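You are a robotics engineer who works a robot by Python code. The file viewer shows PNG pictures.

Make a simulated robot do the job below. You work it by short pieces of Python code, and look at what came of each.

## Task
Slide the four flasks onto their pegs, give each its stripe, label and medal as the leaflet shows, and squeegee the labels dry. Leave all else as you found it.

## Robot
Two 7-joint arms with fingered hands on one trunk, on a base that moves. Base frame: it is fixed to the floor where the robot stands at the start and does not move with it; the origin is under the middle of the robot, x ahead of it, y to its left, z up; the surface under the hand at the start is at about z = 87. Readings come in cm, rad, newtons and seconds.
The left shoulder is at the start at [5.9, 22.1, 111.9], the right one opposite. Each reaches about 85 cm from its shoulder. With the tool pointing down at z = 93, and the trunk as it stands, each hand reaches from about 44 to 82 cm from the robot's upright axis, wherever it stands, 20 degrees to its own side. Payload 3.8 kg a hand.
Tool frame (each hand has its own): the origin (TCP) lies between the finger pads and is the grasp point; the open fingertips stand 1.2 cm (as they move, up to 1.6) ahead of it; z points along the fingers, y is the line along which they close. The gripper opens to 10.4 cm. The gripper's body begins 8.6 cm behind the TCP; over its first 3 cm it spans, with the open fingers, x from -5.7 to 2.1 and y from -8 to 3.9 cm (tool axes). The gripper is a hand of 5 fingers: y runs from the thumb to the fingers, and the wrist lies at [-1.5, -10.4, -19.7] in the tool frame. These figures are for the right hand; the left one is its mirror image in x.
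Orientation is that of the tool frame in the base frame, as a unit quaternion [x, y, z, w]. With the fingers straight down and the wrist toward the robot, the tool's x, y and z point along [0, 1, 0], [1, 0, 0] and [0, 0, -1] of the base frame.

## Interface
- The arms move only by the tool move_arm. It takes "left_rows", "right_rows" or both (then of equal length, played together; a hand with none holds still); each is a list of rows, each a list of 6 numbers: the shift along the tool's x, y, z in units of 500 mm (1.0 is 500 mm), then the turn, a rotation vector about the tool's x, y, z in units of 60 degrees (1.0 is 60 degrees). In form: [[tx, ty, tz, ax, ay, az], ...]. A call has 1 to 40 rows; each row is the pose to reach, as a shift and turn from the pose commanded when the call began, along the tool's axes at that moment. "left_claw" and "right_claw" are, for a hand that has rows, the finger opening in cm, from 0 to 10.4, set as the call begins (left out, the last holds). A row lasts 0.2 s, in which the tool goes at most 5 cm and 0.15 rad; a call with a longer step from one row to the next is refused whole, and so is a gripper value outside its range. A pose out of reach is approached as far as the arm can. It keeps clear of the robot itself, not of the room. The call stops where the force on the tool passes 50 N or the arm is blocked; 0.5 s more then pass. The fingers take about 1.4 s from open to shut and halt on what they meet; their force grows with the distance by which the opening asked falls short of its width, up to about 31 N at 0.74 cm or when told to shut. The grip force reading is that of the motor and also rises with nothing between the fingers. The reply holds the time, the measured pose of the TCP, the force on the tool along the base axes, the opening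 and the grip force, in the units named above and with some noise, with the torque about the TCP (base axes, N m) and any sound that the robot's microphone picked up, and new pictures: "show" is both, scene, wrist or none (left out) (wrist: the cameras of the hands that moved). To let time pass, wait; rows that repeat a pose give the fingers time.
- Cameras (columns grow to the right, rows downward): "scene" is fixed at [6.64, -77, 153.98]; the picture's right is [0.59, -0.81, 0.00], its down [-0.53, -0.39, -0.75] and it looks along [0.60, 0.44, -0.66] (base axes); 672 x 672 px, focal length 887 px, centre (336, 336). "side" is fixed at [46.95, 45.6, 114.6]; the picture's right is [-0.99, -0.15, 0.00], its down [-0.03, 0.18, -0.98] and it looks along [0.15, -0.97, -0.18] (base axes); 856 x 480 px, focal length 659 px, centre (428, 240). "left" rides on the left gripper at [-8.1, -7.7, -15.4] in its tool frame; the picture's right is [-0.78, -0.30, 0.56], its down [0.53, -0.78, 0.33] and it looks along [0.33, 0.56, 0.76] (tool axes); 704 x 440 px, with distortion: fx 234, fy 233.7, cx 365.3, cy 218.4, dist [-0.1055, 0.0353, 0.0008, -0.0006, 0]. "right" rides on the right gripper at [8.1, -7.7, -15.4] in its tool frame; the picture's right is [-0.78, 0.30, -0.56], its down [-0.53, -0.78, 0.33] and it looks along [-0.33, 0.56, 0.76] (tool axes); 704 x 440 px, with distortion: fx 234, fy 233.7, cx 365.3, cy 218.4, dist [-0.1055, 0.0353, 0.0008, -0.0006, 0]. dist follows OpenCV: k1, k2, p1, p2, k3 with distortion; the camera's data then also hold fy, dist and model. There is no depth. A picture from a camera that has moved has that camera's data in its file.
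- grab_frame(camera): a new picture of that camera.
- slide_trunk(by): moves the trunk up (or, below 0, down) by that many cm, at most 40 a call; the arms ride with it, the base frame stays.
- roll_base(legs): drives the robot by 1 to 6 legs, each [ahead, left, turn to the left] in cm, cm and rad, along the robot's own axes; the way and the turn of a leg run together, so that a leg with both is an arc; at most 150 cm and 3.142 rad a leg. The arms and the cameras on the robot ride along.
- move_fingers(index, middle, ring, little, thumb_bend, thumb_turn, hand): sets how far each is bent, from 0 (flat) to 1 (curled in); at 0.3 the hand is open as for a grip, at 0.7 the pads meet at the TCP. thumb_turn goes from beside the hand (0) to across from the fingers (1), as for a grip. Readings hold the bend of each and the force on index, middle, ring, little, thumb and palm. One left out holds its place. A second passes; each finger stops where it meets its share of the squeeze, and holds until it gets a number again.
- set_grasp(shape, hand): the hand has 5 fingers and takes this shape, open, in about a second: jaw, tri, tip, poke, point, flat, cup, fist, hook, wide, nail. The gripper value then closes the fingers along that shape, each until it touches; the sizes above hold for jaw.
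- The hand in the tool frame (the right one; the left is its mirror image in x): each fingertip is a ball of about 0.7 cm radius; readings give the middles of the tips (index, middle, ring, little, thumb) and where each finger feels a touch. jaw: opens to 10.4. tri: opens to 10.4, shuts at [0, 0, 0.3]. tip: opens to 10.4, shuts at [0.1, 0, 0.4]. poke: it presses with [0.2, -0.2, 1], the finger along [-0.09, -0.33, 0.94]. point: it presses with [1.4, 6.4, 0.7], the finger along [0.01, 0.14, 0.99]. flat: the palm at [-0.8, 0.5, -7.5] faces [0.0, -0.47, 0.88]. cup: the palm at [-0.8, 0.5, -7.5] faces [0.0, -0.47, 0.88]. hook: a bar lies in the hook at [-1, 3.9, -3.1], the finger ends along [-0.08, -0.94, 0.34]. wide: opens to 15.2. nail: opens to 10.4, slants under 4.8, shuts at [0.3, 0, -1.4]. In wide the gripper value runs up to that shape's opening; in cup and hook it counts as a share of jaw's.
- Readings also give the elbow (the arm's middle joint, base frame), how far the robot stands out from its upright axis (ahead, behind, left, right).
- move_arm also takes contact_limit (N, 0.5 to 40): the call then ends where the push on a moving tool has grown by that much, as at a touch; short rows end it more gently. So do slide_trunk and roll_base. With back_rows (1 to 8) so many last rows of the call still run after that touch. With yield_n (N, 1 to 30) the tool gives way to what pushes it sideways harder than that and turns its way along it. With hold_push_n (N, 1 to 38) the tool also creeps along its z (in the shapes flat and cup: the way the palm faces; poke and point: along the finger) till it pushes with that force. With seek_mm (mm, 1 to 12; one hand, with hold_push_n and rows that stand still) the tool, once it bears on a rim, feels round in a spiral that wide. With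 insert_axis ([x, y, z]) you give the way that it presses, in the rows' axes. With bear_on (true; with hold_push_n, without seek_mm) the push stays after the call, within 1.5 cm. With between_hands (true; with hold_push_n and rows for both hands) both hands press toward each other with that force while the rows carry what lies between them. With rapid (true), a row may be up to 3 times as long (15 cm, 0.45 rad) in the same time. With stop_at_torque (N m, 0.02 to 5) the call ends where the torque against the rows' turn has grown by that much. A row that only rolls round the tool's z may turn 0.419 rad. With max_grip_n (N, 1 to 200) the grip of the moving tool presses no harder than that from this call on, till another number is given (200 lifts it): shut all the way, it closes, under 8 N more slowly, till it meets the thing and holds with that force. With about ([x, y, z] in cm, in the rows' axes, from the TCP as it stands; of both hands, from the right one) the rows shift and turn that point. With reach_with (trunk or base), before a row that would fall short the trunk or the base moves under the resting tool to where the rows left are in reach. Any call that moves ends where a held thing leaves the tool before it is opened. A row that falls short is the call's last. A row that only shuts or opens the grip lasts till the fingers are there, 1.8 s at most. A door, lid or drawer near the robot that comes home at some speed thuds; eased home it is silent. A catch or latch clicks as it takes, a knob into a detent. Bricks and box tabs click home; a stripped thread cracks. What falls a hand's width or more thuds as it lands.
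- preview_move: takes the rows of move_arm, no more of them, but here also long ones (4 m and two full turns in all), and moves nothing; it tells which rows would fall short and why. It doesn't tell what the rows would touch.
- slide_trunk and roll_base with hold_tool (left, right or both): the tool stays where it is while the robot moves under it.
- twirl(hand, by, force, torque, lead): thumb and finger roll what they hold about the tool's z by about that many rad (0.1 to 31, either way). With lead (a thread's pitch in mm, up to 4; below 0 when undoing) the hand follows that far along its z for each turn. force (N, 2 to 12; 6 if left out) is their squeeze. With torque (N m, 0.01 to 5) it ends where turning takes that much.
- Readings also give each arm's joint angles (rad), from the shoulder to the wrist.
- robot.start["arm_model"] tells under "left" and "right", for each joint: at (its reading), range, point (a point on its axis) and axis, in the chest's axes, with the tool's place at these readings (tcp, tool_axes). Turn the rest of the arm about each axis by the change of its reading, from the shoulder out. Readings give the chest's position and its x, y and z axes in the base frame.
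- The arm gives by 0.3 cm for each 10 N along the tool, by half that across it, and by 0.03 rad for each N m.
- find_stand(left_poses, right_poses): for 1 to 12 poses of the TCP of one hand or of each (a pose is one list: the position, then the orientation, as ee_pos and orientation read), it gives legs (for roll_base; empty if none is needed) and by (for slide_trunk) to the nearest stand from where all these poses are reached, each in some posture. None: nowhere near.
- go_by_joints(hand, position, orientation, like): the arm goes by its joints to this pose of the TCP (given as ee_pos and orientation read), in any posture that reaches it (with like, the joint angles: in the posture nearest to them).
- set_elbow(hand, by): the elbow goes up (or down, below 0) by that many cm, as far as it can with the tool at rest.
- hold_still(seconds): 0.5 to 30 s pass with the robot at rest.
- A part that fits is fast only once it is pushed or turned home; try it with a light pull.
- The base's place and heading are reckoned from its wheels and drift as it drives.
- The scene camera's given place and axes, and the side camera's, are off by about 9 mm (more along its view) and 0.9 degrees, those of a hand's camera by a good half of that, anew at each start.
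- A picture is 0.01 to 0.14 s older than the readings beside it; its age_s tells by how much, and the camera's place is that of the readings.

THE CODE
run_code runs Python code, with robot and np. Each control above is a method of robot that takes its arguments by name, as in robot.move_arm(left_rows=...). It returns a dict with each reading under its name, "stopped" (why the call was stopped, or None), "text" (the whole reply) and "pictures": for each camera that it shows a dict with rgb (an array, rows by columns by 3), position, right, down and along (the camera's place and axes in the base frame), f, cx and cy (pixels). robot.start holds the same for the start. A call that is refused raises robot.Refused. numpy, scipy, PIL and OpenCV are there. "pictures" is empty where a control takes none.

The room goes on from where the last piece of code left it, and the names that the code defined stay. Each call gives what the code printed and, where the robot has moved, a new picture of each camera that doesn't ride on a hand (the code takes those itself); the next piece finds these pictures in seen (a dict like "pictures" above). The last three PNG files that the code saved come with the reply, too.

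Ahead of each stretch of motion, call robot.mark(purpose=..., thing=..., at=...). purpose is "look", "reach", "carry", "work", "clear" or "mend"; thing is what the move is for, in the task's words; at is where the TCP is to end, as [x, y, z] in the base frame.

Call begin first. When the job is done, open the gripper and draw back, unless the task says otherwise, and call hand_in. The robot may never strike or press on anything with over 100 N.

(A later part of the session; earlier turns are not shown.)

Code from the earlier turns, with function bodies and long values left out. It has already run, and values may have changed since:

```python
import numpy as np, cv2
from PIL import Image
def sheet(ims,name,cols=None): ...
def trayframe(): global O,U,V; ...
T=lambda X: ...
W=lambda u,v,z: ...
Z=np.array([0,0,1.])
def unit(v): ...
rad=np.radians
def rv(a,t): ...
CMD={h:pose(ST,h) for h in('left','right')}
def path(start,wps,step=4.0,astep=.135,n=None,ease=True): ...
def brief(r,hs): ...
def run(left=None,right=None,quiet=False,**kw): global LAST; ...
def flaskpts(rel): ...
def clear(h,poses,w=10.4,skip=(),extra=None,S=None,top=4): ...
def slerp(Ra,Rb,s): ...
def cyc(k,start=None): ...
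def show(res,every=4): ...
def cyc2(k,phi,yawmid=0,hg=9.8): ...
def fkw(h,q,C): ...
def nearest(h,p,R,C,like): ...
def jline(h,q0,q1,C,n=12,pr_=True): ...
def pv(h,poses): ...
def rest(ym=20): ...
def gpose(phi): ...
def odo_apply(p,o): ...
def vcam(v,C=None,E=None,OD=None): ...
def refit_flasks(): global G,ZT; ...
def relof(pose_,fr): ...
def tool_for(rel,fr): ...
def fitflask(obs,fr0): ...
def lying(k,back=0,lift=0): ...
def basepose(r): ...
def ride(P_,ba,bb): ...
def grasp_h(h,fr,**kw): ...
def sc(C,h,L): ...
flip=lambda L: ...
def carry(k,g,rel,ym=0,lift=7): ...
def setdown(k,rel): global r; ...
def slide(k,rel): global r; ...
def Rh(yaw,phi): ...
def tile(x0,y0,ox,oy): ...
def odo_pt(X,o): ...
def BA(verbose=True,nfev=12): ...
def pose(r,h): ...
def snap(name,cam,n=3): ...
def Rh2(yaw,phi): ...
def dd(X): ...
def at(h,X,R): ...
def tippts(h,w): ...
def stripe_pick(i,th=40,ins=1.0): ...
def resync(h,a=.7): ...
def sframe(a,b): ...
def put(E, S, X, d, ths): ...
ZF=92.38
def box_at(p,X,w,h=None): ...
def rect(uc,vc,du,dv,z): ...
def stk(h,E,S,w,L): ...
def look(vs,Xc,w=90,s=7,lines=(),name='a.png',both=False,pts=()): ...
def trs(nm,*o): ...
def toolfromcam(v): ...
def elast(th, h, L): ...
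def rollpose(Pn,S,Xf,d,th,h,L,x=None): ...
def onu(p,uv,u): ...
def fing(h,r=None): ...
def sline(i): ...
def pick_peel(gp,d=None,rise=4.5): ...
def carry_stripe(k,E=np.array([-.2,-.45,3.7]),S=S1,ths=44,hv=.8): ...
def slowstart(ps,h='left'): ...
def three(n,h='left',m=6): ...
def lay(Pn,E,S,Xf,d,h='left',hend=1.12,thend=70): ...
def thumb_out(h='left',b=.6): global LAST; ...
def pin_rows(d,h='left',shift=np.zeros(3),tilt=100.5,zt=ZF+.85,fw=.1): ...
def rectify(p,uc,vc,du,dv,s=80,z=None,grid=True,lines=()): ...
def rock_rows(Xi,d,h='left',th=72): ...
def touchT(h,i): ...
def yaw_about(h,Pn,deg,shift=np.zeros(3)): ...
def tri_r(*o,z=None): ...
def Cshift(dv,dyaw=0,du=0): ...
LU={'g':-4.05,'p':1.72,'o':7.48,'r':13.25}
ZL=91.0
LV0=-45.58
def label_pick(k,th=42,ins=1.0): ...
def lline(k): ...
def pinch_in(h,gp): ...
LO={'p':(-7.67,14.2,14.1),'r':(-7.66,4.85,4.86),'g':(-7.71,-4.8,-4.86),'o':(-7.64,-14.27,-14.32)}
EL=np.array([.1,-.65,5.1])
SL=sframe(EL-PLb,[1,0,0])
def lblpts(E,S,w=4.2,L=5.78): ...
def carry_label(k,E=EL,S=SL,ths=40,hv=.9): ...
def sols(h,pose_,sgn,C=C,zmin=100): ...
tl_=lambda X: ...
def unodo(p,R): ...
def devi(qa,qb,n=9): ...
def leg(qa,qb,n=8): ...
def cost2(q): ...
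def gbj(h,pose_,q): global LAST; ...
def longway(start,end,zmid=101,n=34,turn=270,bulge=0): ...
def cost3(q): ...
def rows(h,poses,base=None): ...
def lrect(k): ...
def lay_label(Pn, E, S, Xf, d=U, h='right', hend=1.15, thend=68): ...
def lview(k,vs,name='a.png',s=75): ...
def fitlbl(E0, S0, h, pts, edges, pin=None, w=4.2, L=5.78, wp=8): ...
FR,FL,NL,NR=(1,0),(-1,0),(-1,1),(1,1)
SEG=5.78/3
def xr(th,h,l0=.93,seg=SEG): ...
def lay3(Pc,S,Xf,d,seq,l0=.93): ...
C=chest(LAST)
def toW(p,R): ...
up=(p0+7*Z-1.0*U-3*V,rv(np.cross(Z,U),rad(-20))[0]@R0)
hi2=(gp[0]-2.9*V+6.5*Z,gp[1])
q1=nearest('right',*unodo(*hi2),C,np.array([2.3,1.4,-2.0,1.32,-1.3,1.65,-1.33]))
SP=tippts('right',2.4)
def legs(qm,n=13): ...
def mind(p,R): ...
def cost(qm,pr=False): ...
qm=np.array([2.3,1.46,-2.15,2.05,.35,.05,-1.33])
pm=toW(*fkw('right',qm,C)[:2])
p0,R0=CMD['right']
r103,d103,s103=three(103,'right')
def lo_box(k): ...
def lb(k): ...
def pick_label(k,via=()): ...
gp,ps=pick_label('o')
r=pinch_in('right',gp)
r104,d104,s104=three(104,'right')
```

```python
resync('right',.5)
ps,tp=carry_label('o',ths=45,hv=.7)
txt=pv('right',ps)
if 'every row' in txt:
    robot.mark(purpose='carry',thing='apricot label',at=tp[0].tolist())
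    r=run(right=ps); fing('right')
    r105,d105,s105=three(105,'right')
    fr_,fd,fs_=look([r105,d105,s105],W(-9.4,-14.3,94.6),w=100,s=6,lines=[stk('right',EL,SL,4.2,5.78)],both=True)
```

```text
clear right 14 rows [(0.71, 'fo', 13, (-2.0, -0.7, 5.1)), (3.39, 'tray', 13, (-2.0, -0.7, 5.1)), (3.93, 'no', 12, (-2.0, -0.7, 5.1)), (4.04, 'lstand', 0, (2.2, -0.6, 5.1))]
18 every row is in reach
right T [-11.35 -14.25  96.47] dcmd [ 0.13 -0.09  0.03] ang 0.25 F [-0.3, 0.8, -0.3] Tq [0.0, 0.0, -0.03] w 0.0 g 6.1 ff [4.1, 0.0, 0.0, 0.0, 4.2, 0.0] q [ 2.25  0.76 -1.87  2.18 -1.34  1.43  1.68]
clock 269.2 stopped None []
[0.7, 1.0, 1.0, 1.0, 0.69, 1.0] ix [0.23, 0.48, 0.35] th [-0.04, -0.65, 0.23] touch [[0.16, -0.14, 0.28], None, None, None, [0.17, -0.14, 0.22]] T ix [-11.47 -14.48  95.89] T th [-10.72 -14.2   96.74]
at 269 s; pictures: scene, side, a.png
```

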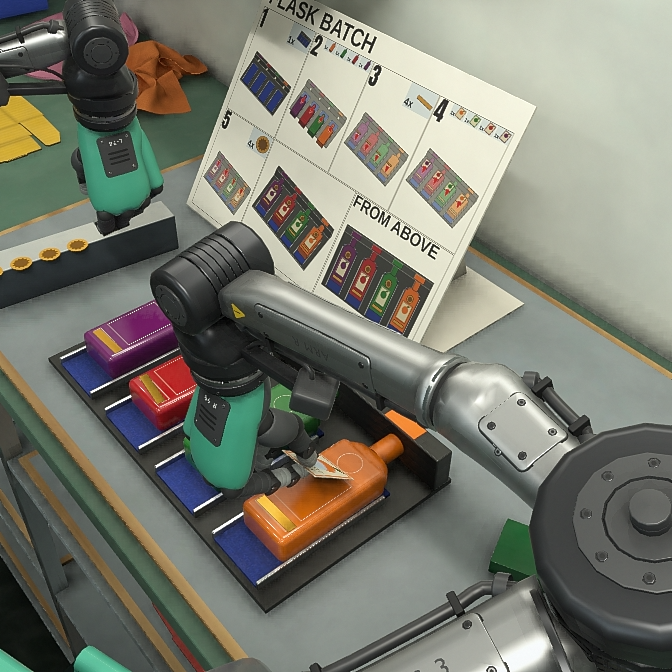

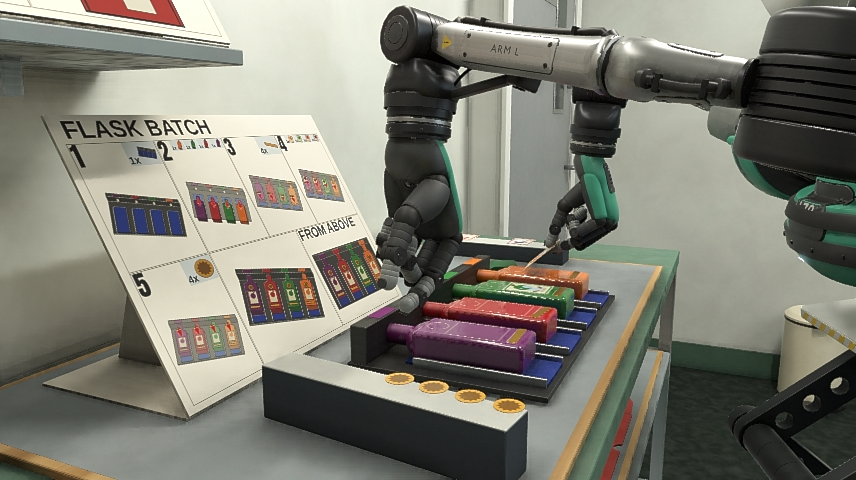

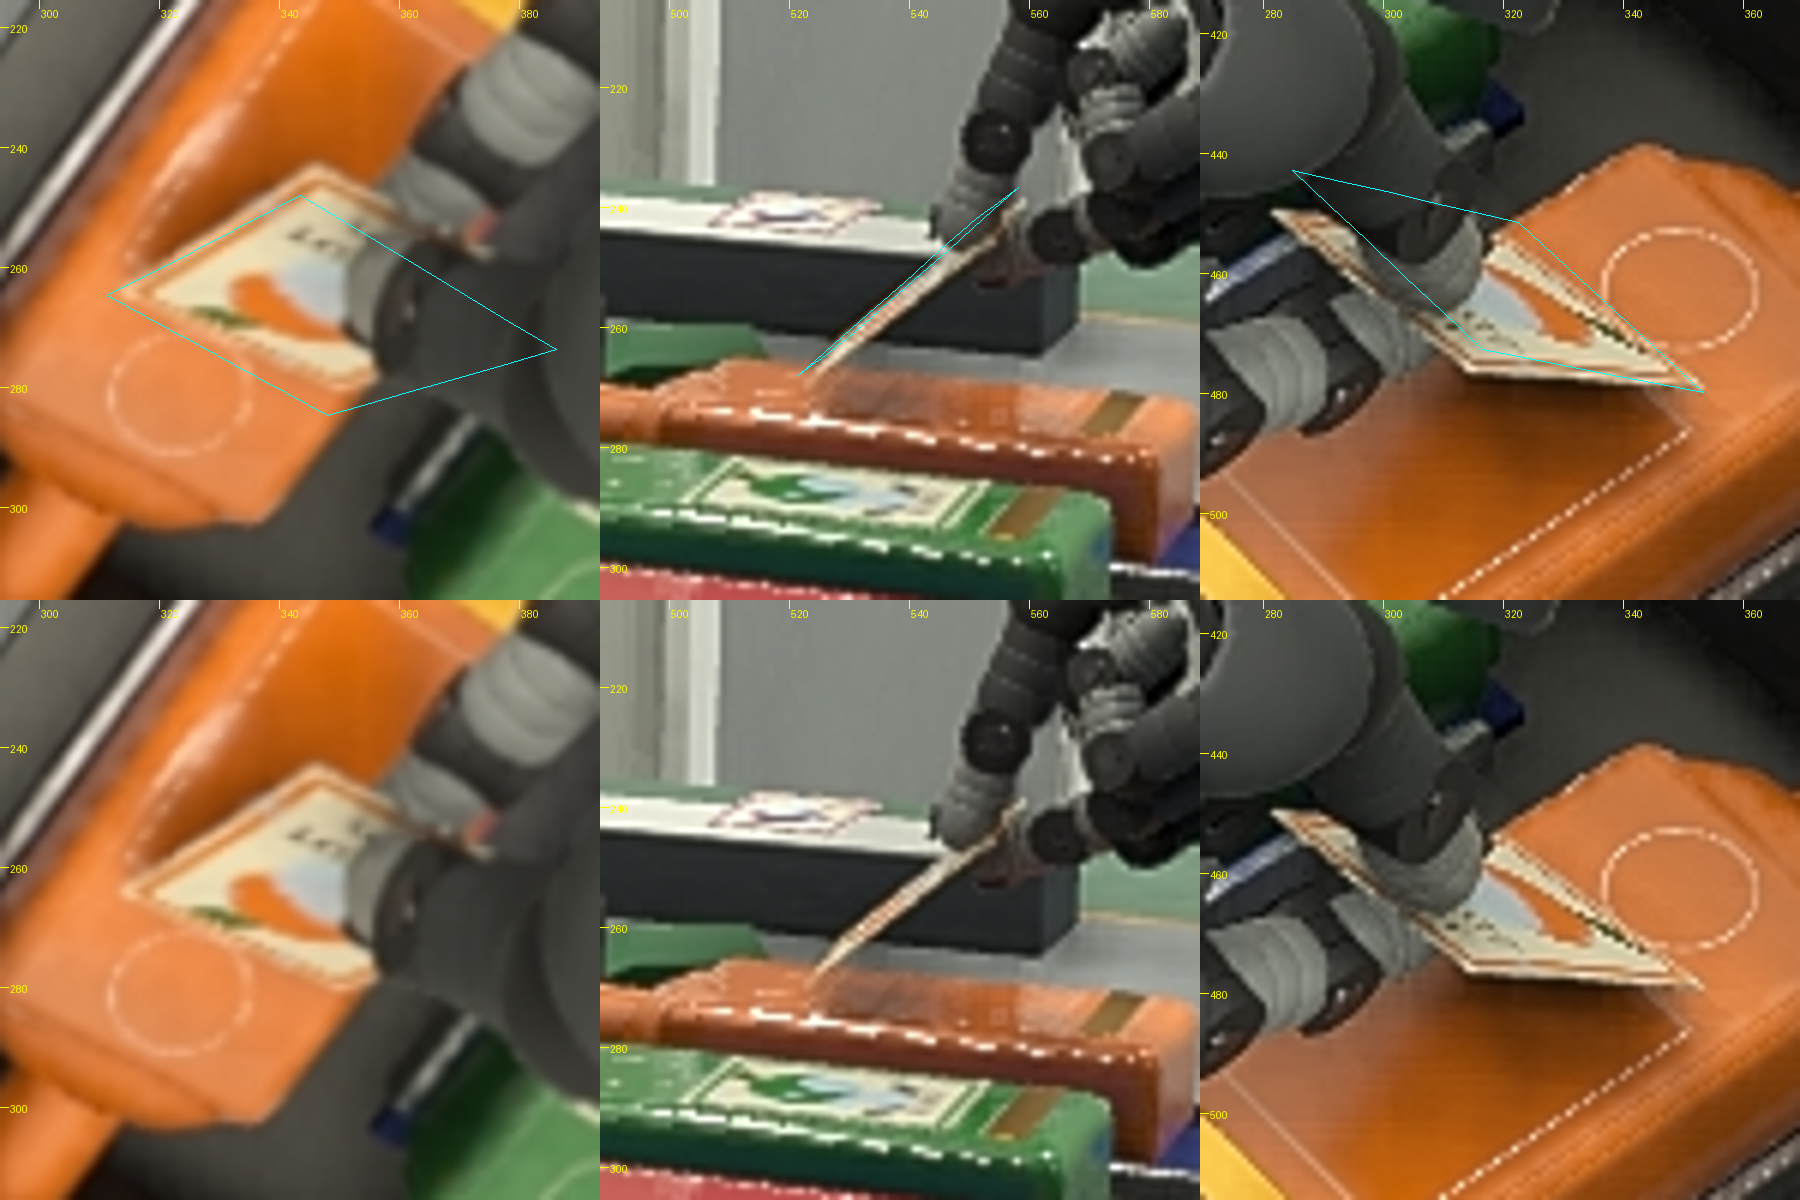

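```python
Pn=np.array([.17,-.14,.25])
Eo,So=fitlbl(EL,SL,'right',[(r105,fr_(119,890),FR),(r105,fr_(317,762),NR),(r105,fr_(343,992),FL),(s105,fs_(1705,989),FR),(s105,fs_(1467,972),NR),(s105,fs_(1271,811),NL),(s105,fs_(1500,835),FL),(d105,fd(806,990),FL)],
  [(r105,fr_(490,850),(NR,NL)),(d105,fd(1000,820),(FL,NL))],pin=Pn)
print('pinch to far',(Eo-Pn)@So[:,2],'side',(Pn-Eo)@So[:,0])
look([r105,d105,s105],W(-9.4,-14.3,94.6),w=100,s=6,lines=[stk('right',Eo,So,4.2,5.78)]);
```

```text
res [-0.8  0.5 -1.   0.6 -0.5  0.8 -1.5  0.7 -0.3  0.2 -1.1 -0.5  0.   0.3  1.1 -1.5 -1.5 -2.  -1.2 -0.   0.1 -0.   0.1 -0.  -0.1]
E [ 0.07 -0.46  4.97] b [ 1.   -0.06  0.  ] a [-0.01 -0.1   0.99]
[[-7.54, -16.4, 93.2], [-7.78, -12.21, 93.03], [-12.09, -12.29, 96.88], [-11.85, -16.48, 97.05]]
pinch to far 4.727935658144395 side 0.05942982328364567
at 269 s; pictures: a.png
```

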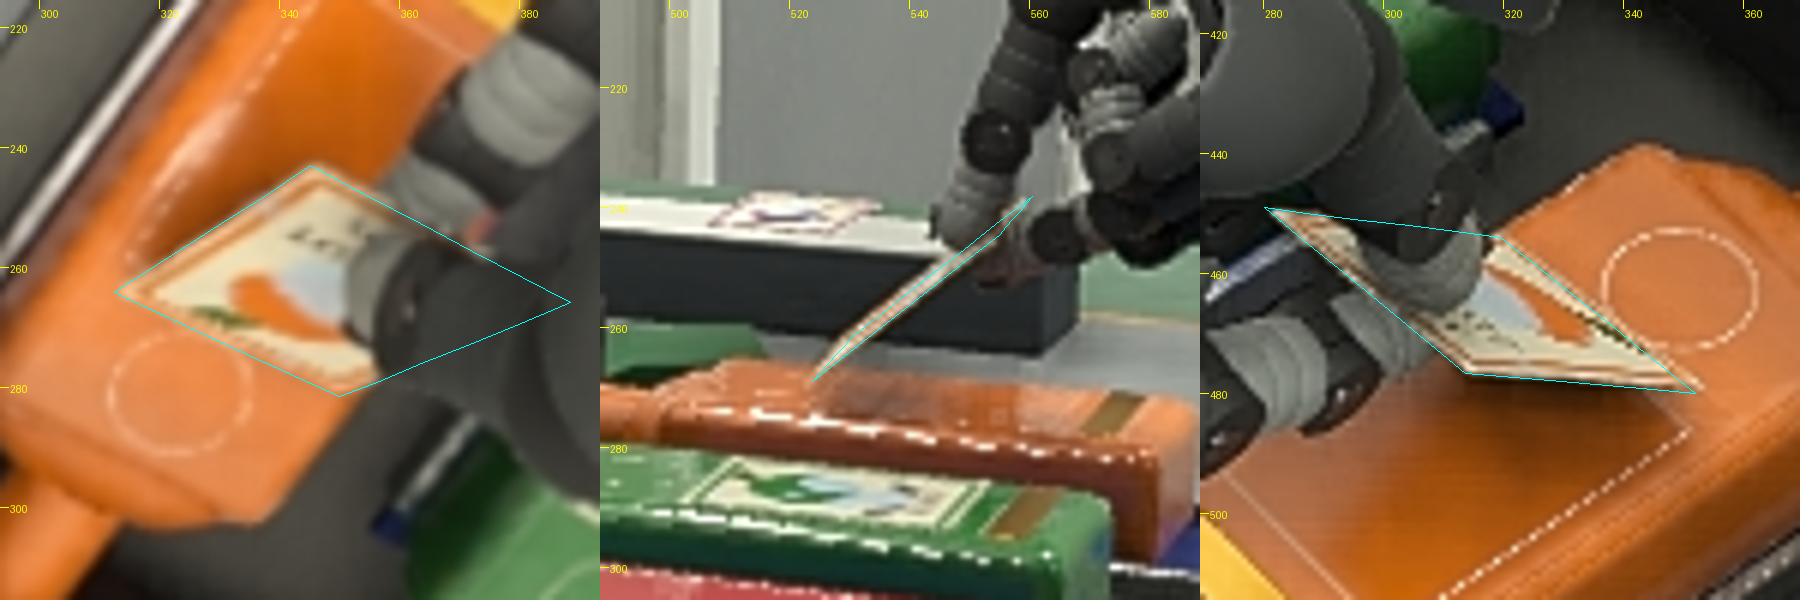

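```python
def dflask(k): return unit(U*5.67+V*(LO[k][1]-LO[k][2]))
def cpt(E,S,Pn): return E-S[:,2]*((E-Pn)@S[:,2])
dO=dflask('o'); XfO=W(-7.64,-14.27,ZF+.03); Pc=cpt(Eo,So,Pn); l0=np.linalg.norm(Eo-Pc)-2*SEG; print(l0)
ps=lay3(Pc,So,XfO,dO,[(42,3.45),(43,3.1),(46,2.7),(50,2.35),(54,2.1)],l0); print([T(x[0]).round(2).tolist() for x in ps]); print(pv('right',ps))
r=run(right=ps); fing('right')
r106,d106,s106=three(106,'right')
sheet([rectify(p,-9.6,-14.3,11,7,80) for p in (r106,s106)],'b.png')
```

```text
0.8746023248110628
[[-11.32, -14.18, 96.07], [-11.37, -14.18, 95.72], [-11.64, -14.18, 95.33], [-11.79, -14.19, 94.99], [-11.83, -14.19, 94.75]]
every row is in reach
right T [-11.83 -14.2   94.68] dcmd [-0.   -0.02 -0.07] ang 0.15 F [0.5, -0.4, -0.3] Tq [0.02, 0.0, 0.0] w 0.0 g 5.9 ff [4.0, 0.0, 0.0, 0.0, 4.2, 0.0] q [ 2.16  0.79 -1.85  2.07 -1.19  1.42  1.58]
clock 270.6 stopped None []
[0.7, 1.0, 1.0, 1.0, 0.69, 1.0] ix [0.23, 0.48, 0.35] th [-0.04, -0.65, 0.23] touch [[0.11, -0.1, 0.34], None, None, None, [0.13, -0.16, 0.3]] T ix [-12.08 -14.4   94.13] T th [-11.15 -14.2   94.81]
at 271 s; pictures: scene, side, b.png
```

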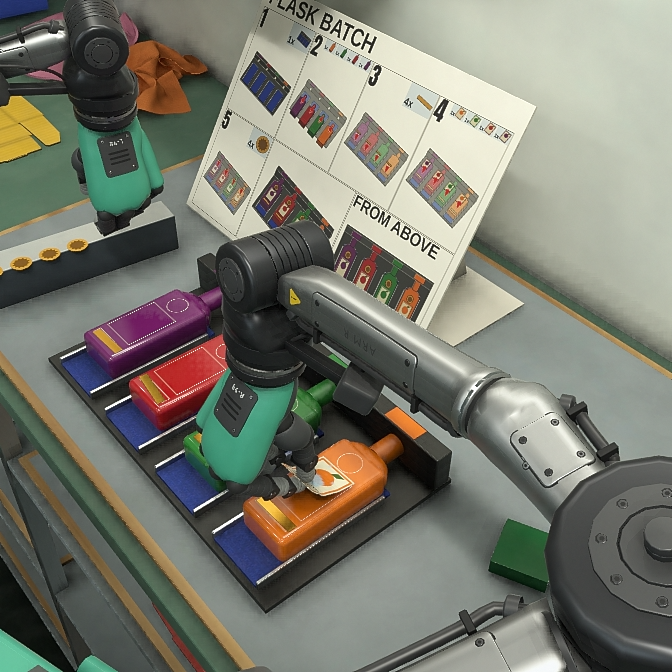

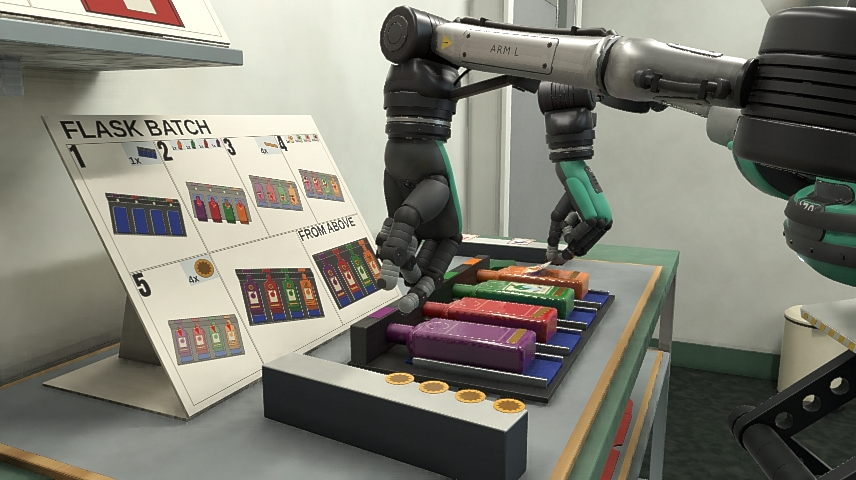

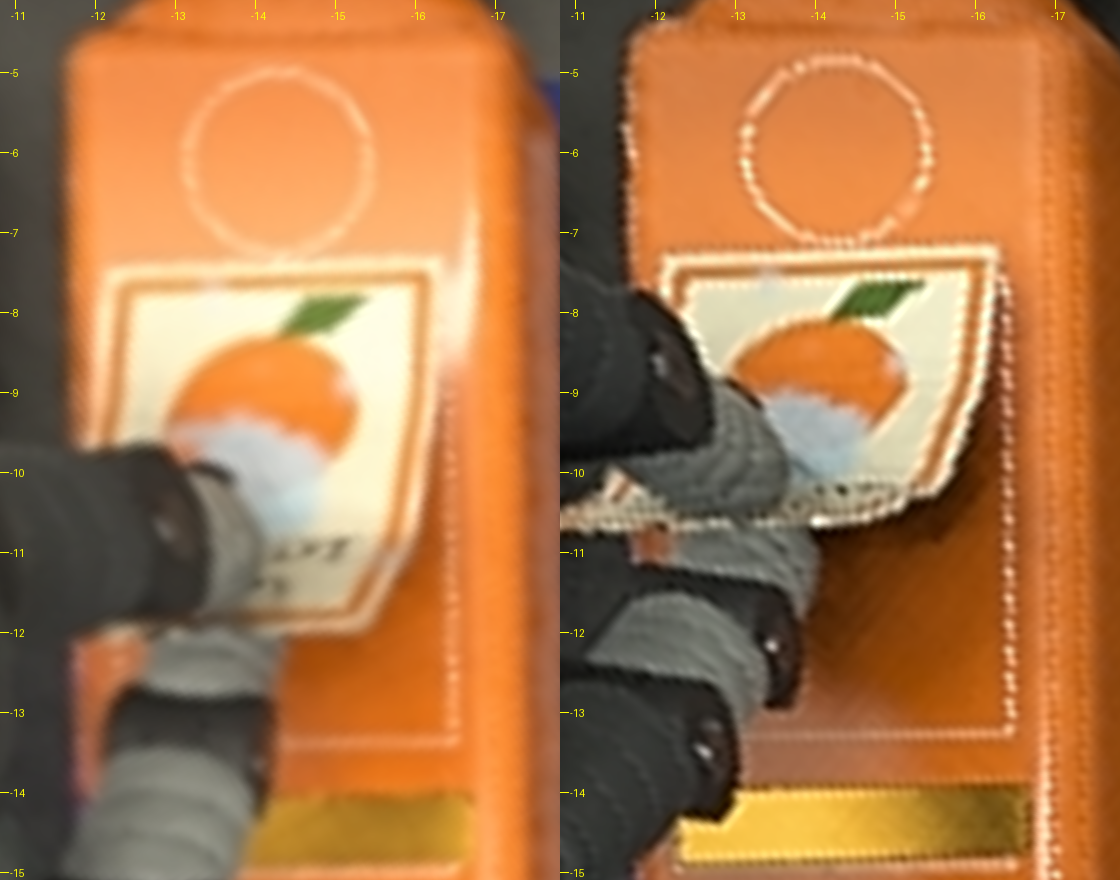

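```python
dO2=rv(Z,rad(-1.3))[0]@dO; XfO=W(-8.0,-14.37,ZF+.03)
ps=lay3(Pc,So,XfO,dO2,[(54.5,2.12),(56,1.98)],l0); print([T(x[0]).round(2).tolist() for x in ps])
r=run(right=ps); fing('right')
r107,d107,s107=three(107,'right')
sheet([rectify(p,-9.6,-14.3,11,7,80) for p in (r107,s107)],'b.png')
```

```text
[[-12.18, -14.19, 94.77], [-12.2, -14.19, 94.63]]
right T [-12.06 -14.21  94.57] dcmd [ 0.13 -0.06 -0.06] ang 0.31 F [-0.6, -0.1, 0.1] Tq [0.01, -0.01, -0.02] w 0.0 g 6.3 ff [3.9, 0.0, 0.0, 0.0, 4.3, 0.0] q [ 2.15  0.78 -1.86  2.05 -1.16  1.42  1.59]
clock 271.5 stopped None []
[0.7, 1.0, 1.0, 1.0, 0.69, 1.0] ix [0.23, 0.48, 0.35] th [-0.04, -0.65, 0.23] touch [[0.13, -0.07, 0.33], None, None, None, [0.13, -0.24, 0.32]] T ix [-12.33 -14.41  94.03] T th [-11.38 -14.22  94.68]
at 272 s; pictures: scene, side, b.png
```

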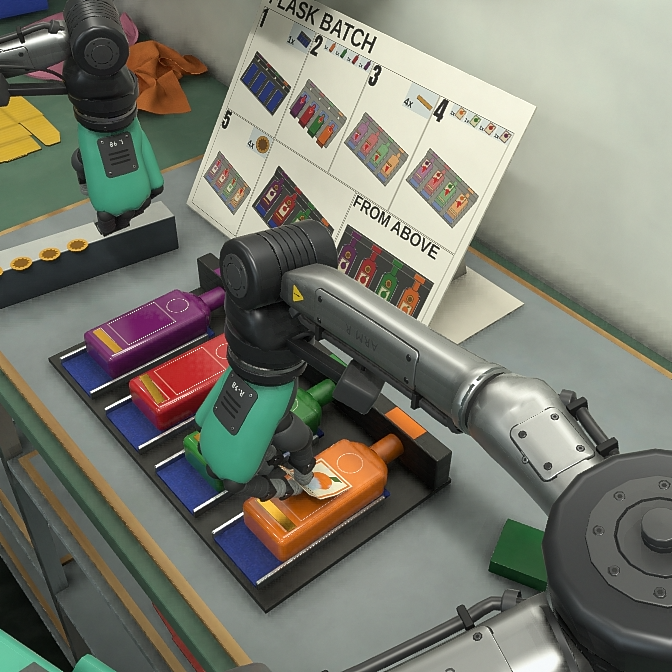

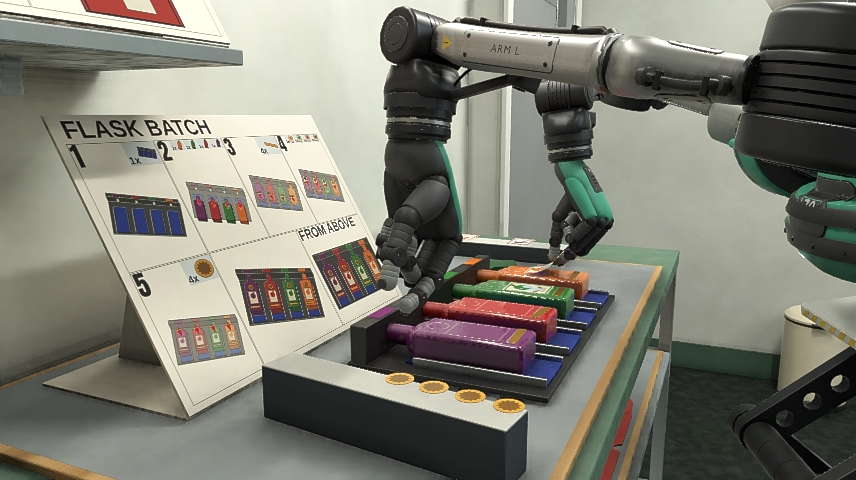

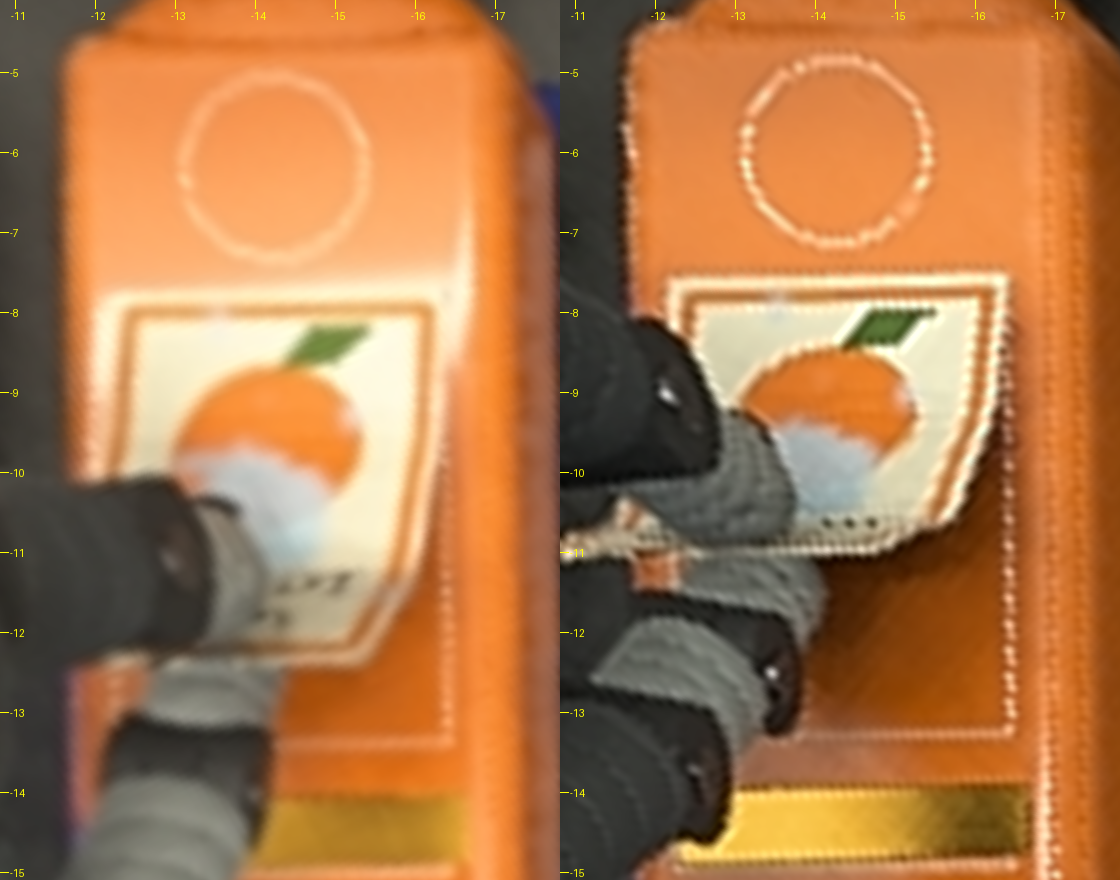

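```python
ps=lay3(Pc,So,XfO-.03*U,dO2,[(60,1.68),(64.5,1.42),(68,1.28)],l0)
r=run(right=ps); fing('right')
robot.mark(purpose='work',thing='apricot label: pin it with the thumb',at=CMD['right'][0].tolist())
r=thumb_out('right',.55)
r108,d108,s108=three(108,'right')
sheet([rectify(p,-9.6,-14.3,11,7,80) for p in (r108,s108)],'b.png')
```

```text
right T [-12.08 -14.1   93.97] dcmd [0.14 0.05 0.02] ang 0.33 F [-0.2, -0.9, -0.2] Tq [0.02, 0.04, 0.04] w 0.0 g 6.2 ff [4.2, 0.0, 0.1, 0.1, 4.1, 0.0] q [ 2.06  0.77 -1.83  1.9  -0.99  1.49  1.45]
clock 272.5 stopped None []
[0.7, 1.0, 1.0, 1.0, 0.69, 1.0] ix [0.23, 0.48, 0.35] th [-0.04, -0.65, 0.23] touch [[0.13, -0.09, 0.27], None, None, None, [0.04, -0.1, 0.23]] T ix [-12.46 -14.3   93.5 ] T th [-11.39 -14.11  93.93]
[0.71, 1.0, 1.0, 1.0, 0.62, 1.0] ix [0.27, 0.03, 0.35] th [-0.13, -2.24, 0.34] touch [[0.1, -0.59, 0.43], None, None, None, None] T ix [-12.02 -14.35  93.64] T th [ -9.82 -14.13  94.29]
at 274 s; pictures: scene, side, b.png
```

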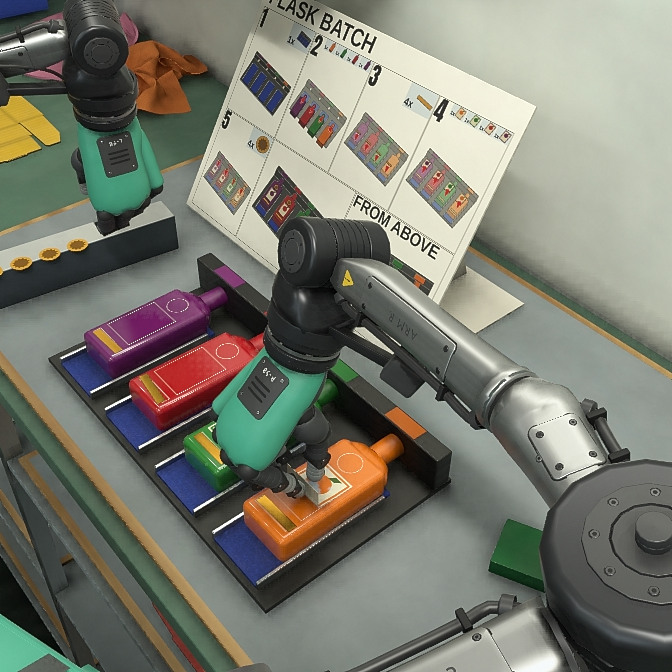

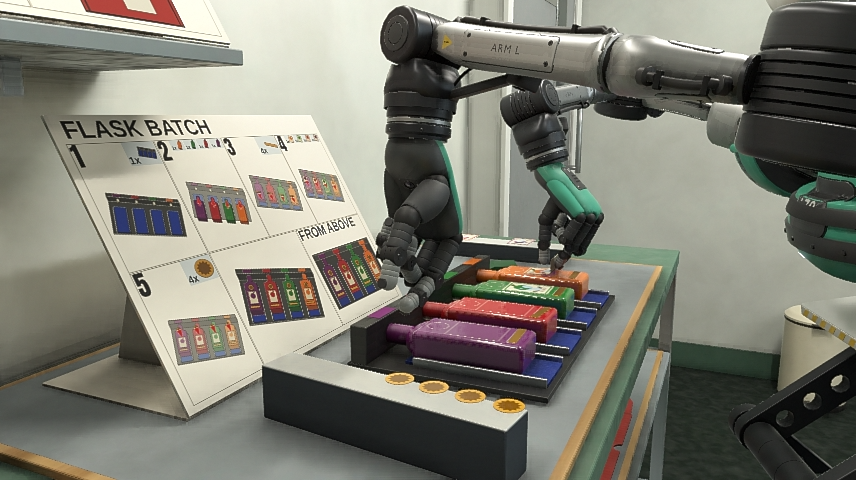

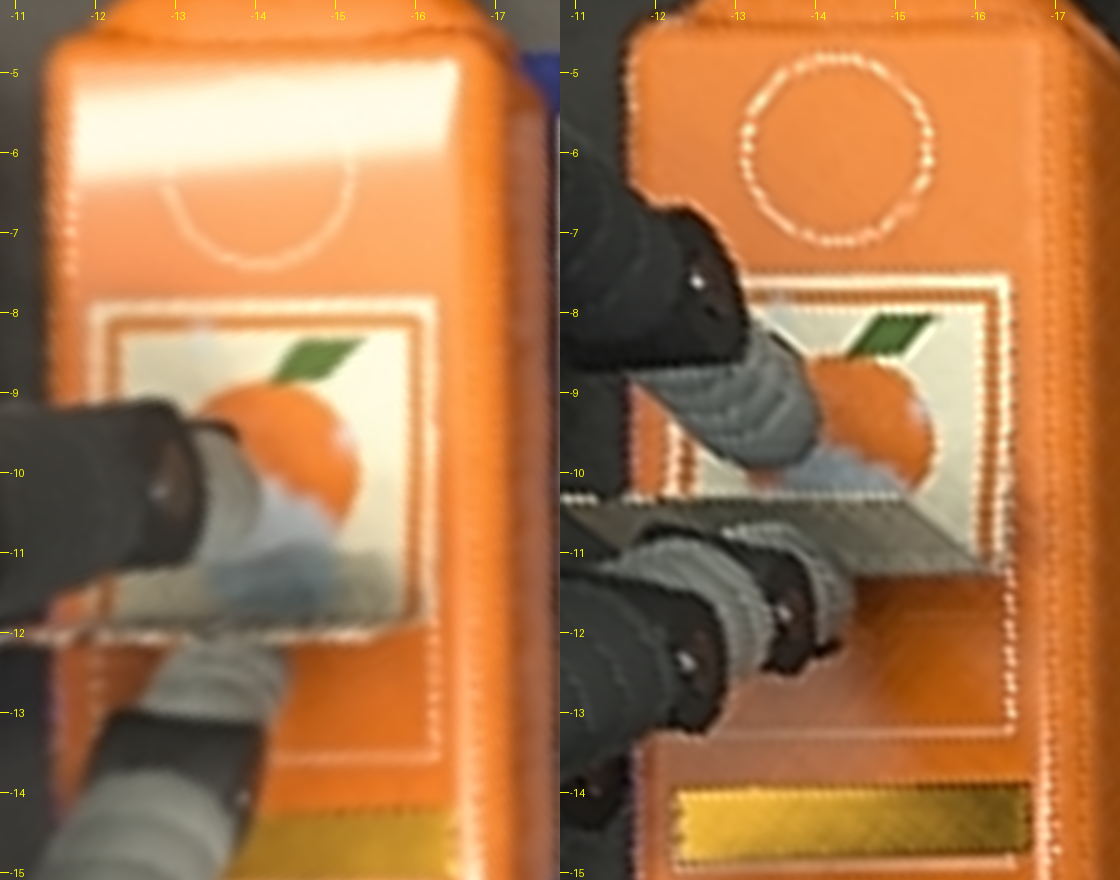

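```python
ps=pin_rows(dO2,'right',tilt=95,zt=93.33,fw=-.5)
ps.append((ps[-1][0]-.25*Z,ps[-1][1])); print(pv('right',ps))
r=run(right=ps); fing('right'); print(touchT('right',0),touchT('right',4))
r109,d109,s109=three(109,'right')
sheet([rectify(p,-9.6,-14.3,11,7,80) for p in (r109,s109)],'b.png')
```

```text
dz -0.08 index [-12.66 -14.45  93.52] thumb [-10.37 -14.23  93.33]
every row is in reach
right T [-12.46 -14.26  93.89] dcmd [ 0.09 -0.1   0.28] ang 0.19 F [-0.2, -0.8, 4.2] Tq [-0.02, -0.08, -0.02] w 1.18 g 1.9 ff [0.7, 0.0, 0.1, 0.1, 3.7, 0.0] q [ 1.93  0.7  -1.8   1.62 -0.73  1.67  1.3 ]
clock 275.6 stopped None []
[0.71, 1.0, 1.0, 1.0, 0.58, 1.0] ix [0.27, 0.03, 0.35] th [-0.21, -2.59, 0.27] touch [[0.26, -0.38, -0.48], None, None, None, [0.17, -3.09, 1.2]] T ix [-12.54 -14.53  93.55] T th [ -9.89 -14.25  93.4 ]
[-12.06 -14.55  94.34] [ -9.51 -14.68  92.44]
at 276 s; pictures: scene, side, b.png
```

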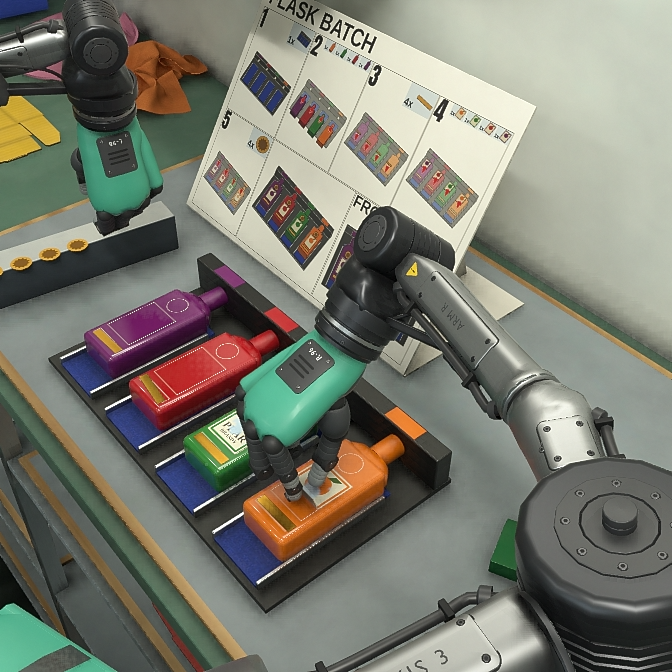

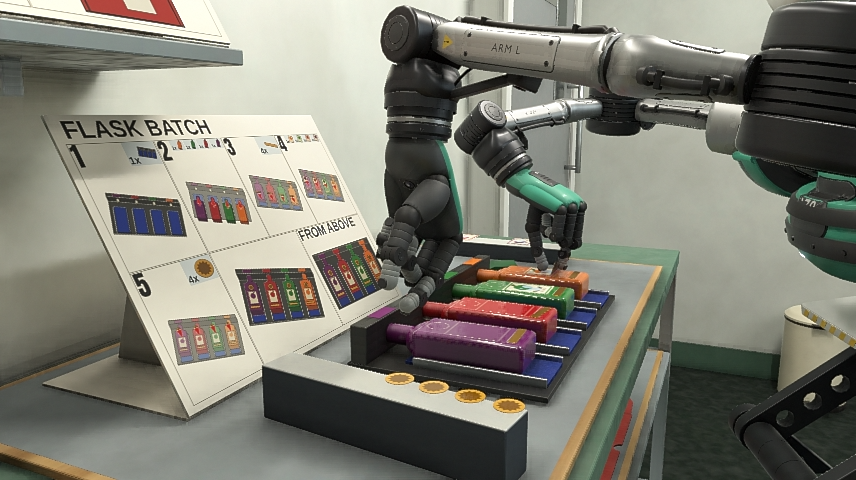

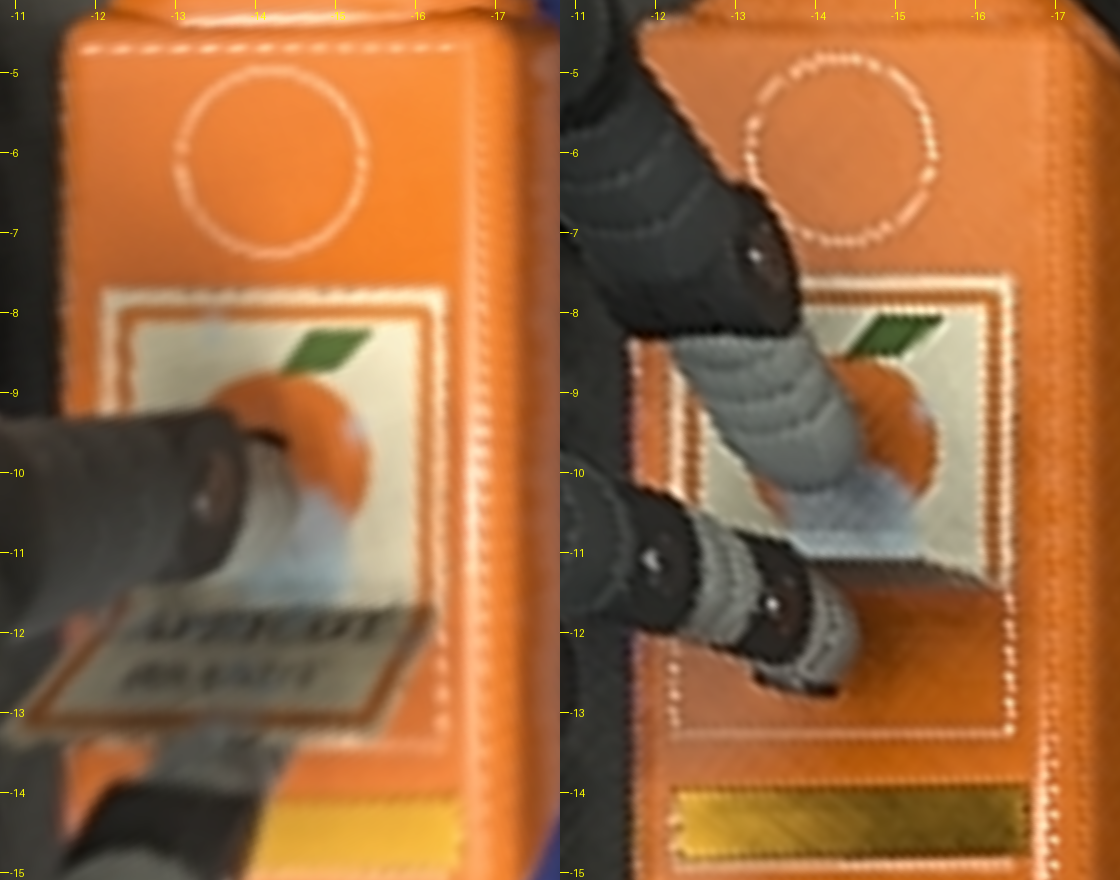

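```python
r=robot.move_fingers(index=.5,hand='right'); LAST=r; fing('right')
r=robot.hold_still(seconds=1.2); LAST=r; fing('right'); brief(r,['right'])
r110,d110,s110=three(110,'right')
sheet([rectify(p,-10.6,-14.3,13,7,70) for p in (r110,s110)],'b.png')
```

```text
[0.71, 1.0, 1.0, 1.0, 0.58, 1.0] ix [0.19, 0.63, 0.34] th [-0.13, -2.65, 0.33] touch [None, None, None, None, [0.35, -3.08, 1.21]] T ix [-13.1  -14.35  93.58] T th [ -9.82 -14.29  93.31]
[0.6, 1.0, 1.0, 1.0, 0.57, 1.0] ix [0.08, 1.78, 0.46] th [-0.02, -2.7, 0.3] touch [None, None, None, None, [0.28, -3.11, 1.19]] T ix [-14.33 -14.16  93.54] T th [ -9.85 -14.42  93.32]
right T [-12.51 -14.22  93.85] dcmd [ 0.05 -0.05  0.24] ang 0.19 F [-0.6, 1.0, 3.9] Tq [-0.03, -0.06, 0.04] w 3.0 g 2.2 ff [0.1, 0.0, 0.0, 0.1, 4.9, 0.0] q [ 1.93  0.7  -1.8   1.62 -0.73  1.67  1.3 ]
clock 278.1 stopped None []
at 278 s; pictures: scene, side, b.png
```

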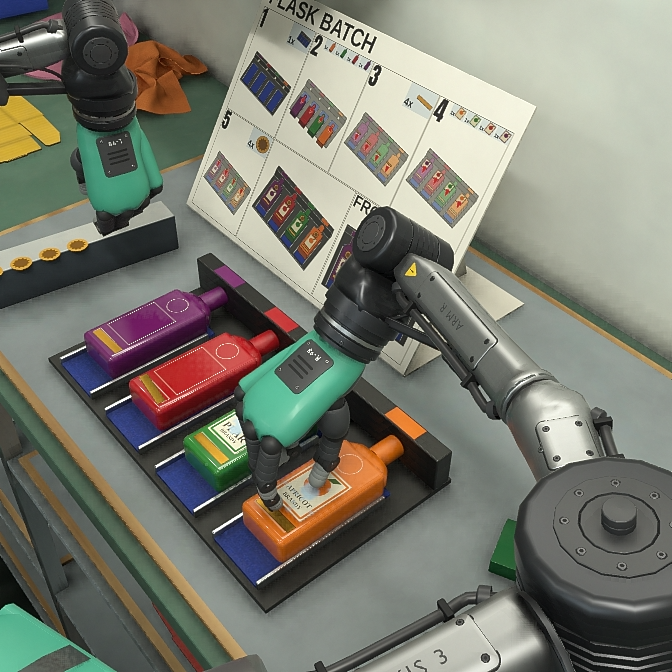

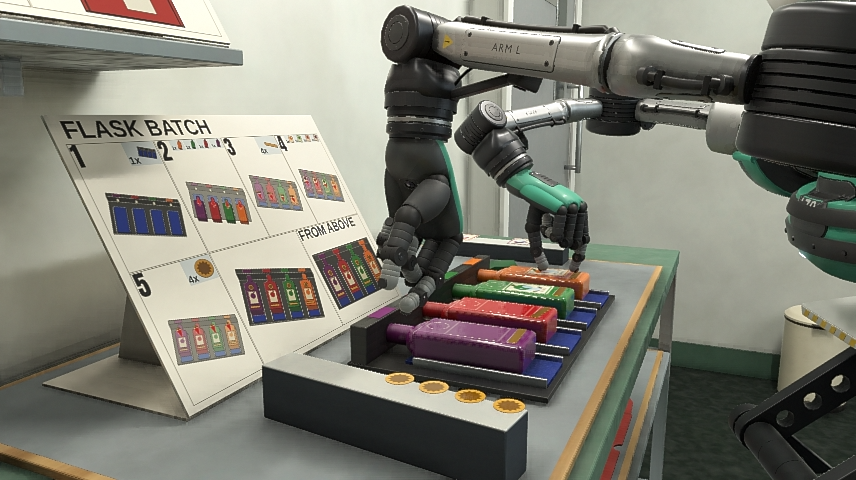

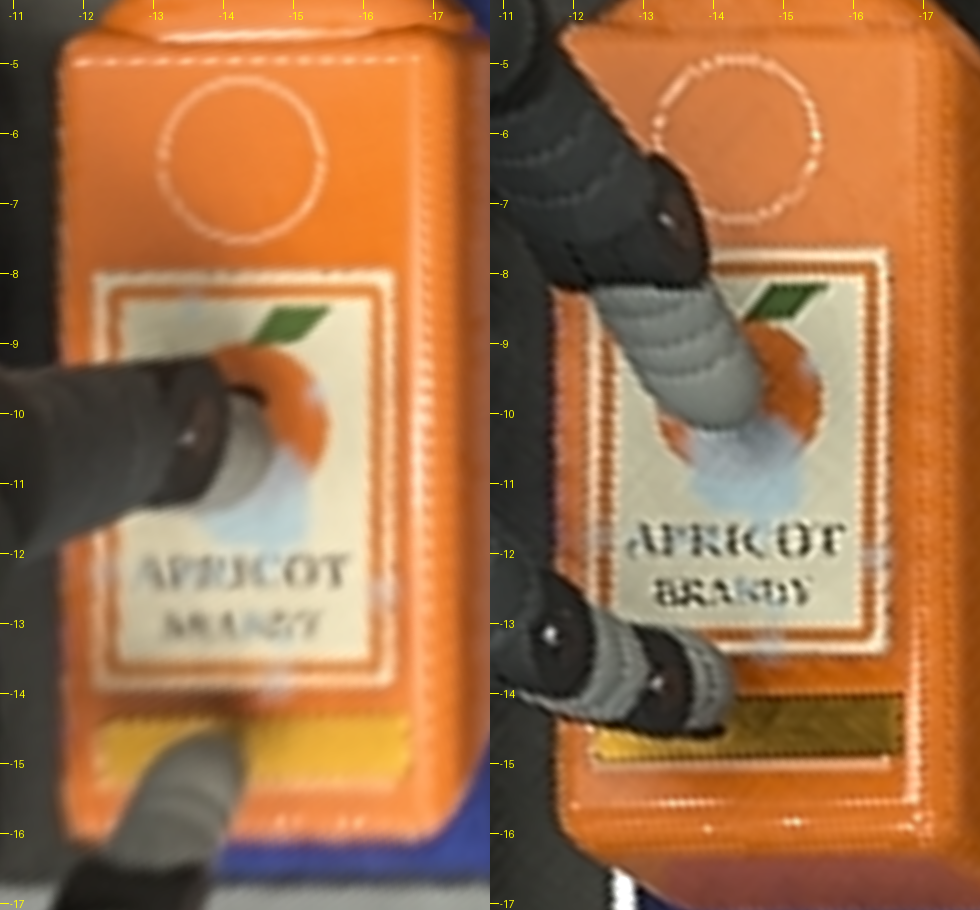

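```python
def to_label(k):
    gp=label_pick(k); p0,R0=CMD['right']; t0=T(p0); tg=T(gp[0])
    a=(W(t0[0]+1,t0[1]-3.5,99),slerp(R0,gp[1],.1)); b=(W(tg[0]-2,tg[1]-.5,99.5),slerp(R0,gp[1],.88)); hi=(gp[0]-2.6*V+4.5*Z,gp[1])
    return pick_label(k,[a,b,hi])
robot.mark(purpose='clear',thing='apricot label',at=(CMD['right'][0]+2*Z).tolist())
p0,R0=CMD['right']
run(right=[(p0+.12*U+.05*Z,R0),(p0+.12*U+.8*Z,R0),(p0+2*Z,R0)],quiet=True)
gp,ps=to_label('r'); clear('right',ps,S=tippts('right',2.2)); txt=pv('right',ps+[gp]); print(txt)
if 'every row' in txt:
    robot.mark(purpose='reach',thing='cherry label',at=gp[0].tolist())
    r=run(right=ps,right_claw=2.2); fing('right')
    r111,d111,s111=three(111,'right')
    fr_,fd=look([r111,d111],W(LU['r'],-43.5,91.5),w=100,s=7,lines=[lb('r')])
```

```text
clear right 17 rows [(1.26, 'table', 16, (0.0, 1.8, 0.4)), (1.43, 'lstand', 16, (0.0, -1.8, 0.3)), (3.59, 'fo', 0, (0.0, -1.8, 0.3)), (6.27, 'tray', 0, (0.0, -1.8, 0.3))]
every row is in reach
right T [ 13.11 -46.24  91.62] dcmd [-0.06 -0.05  0.05] ang 0.25 F [-0.3, -0.4, 0.3] Tq [0.03, 0.02, -0.02] w 2.12 g 0.1 ff [0.0, 0.1, 0.0, 0.0, 0.1, 0.0] q [ 1.83  1.21 -1.67  1.03 -1.34  1.54 -1.43]
clock 283.1 stopped None []
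[0.61, 0.93, 0.95, 0.96, 0.61, 1.0] ix [-0.04, 1.64, 0.38] th [0.02, -1.9, 0.25] touch None T ix [ 13.07 -47.05  90.14] T th [ 13.13 -44.79  92.87]
at 283 s; pictures: scene, side, a.png
```

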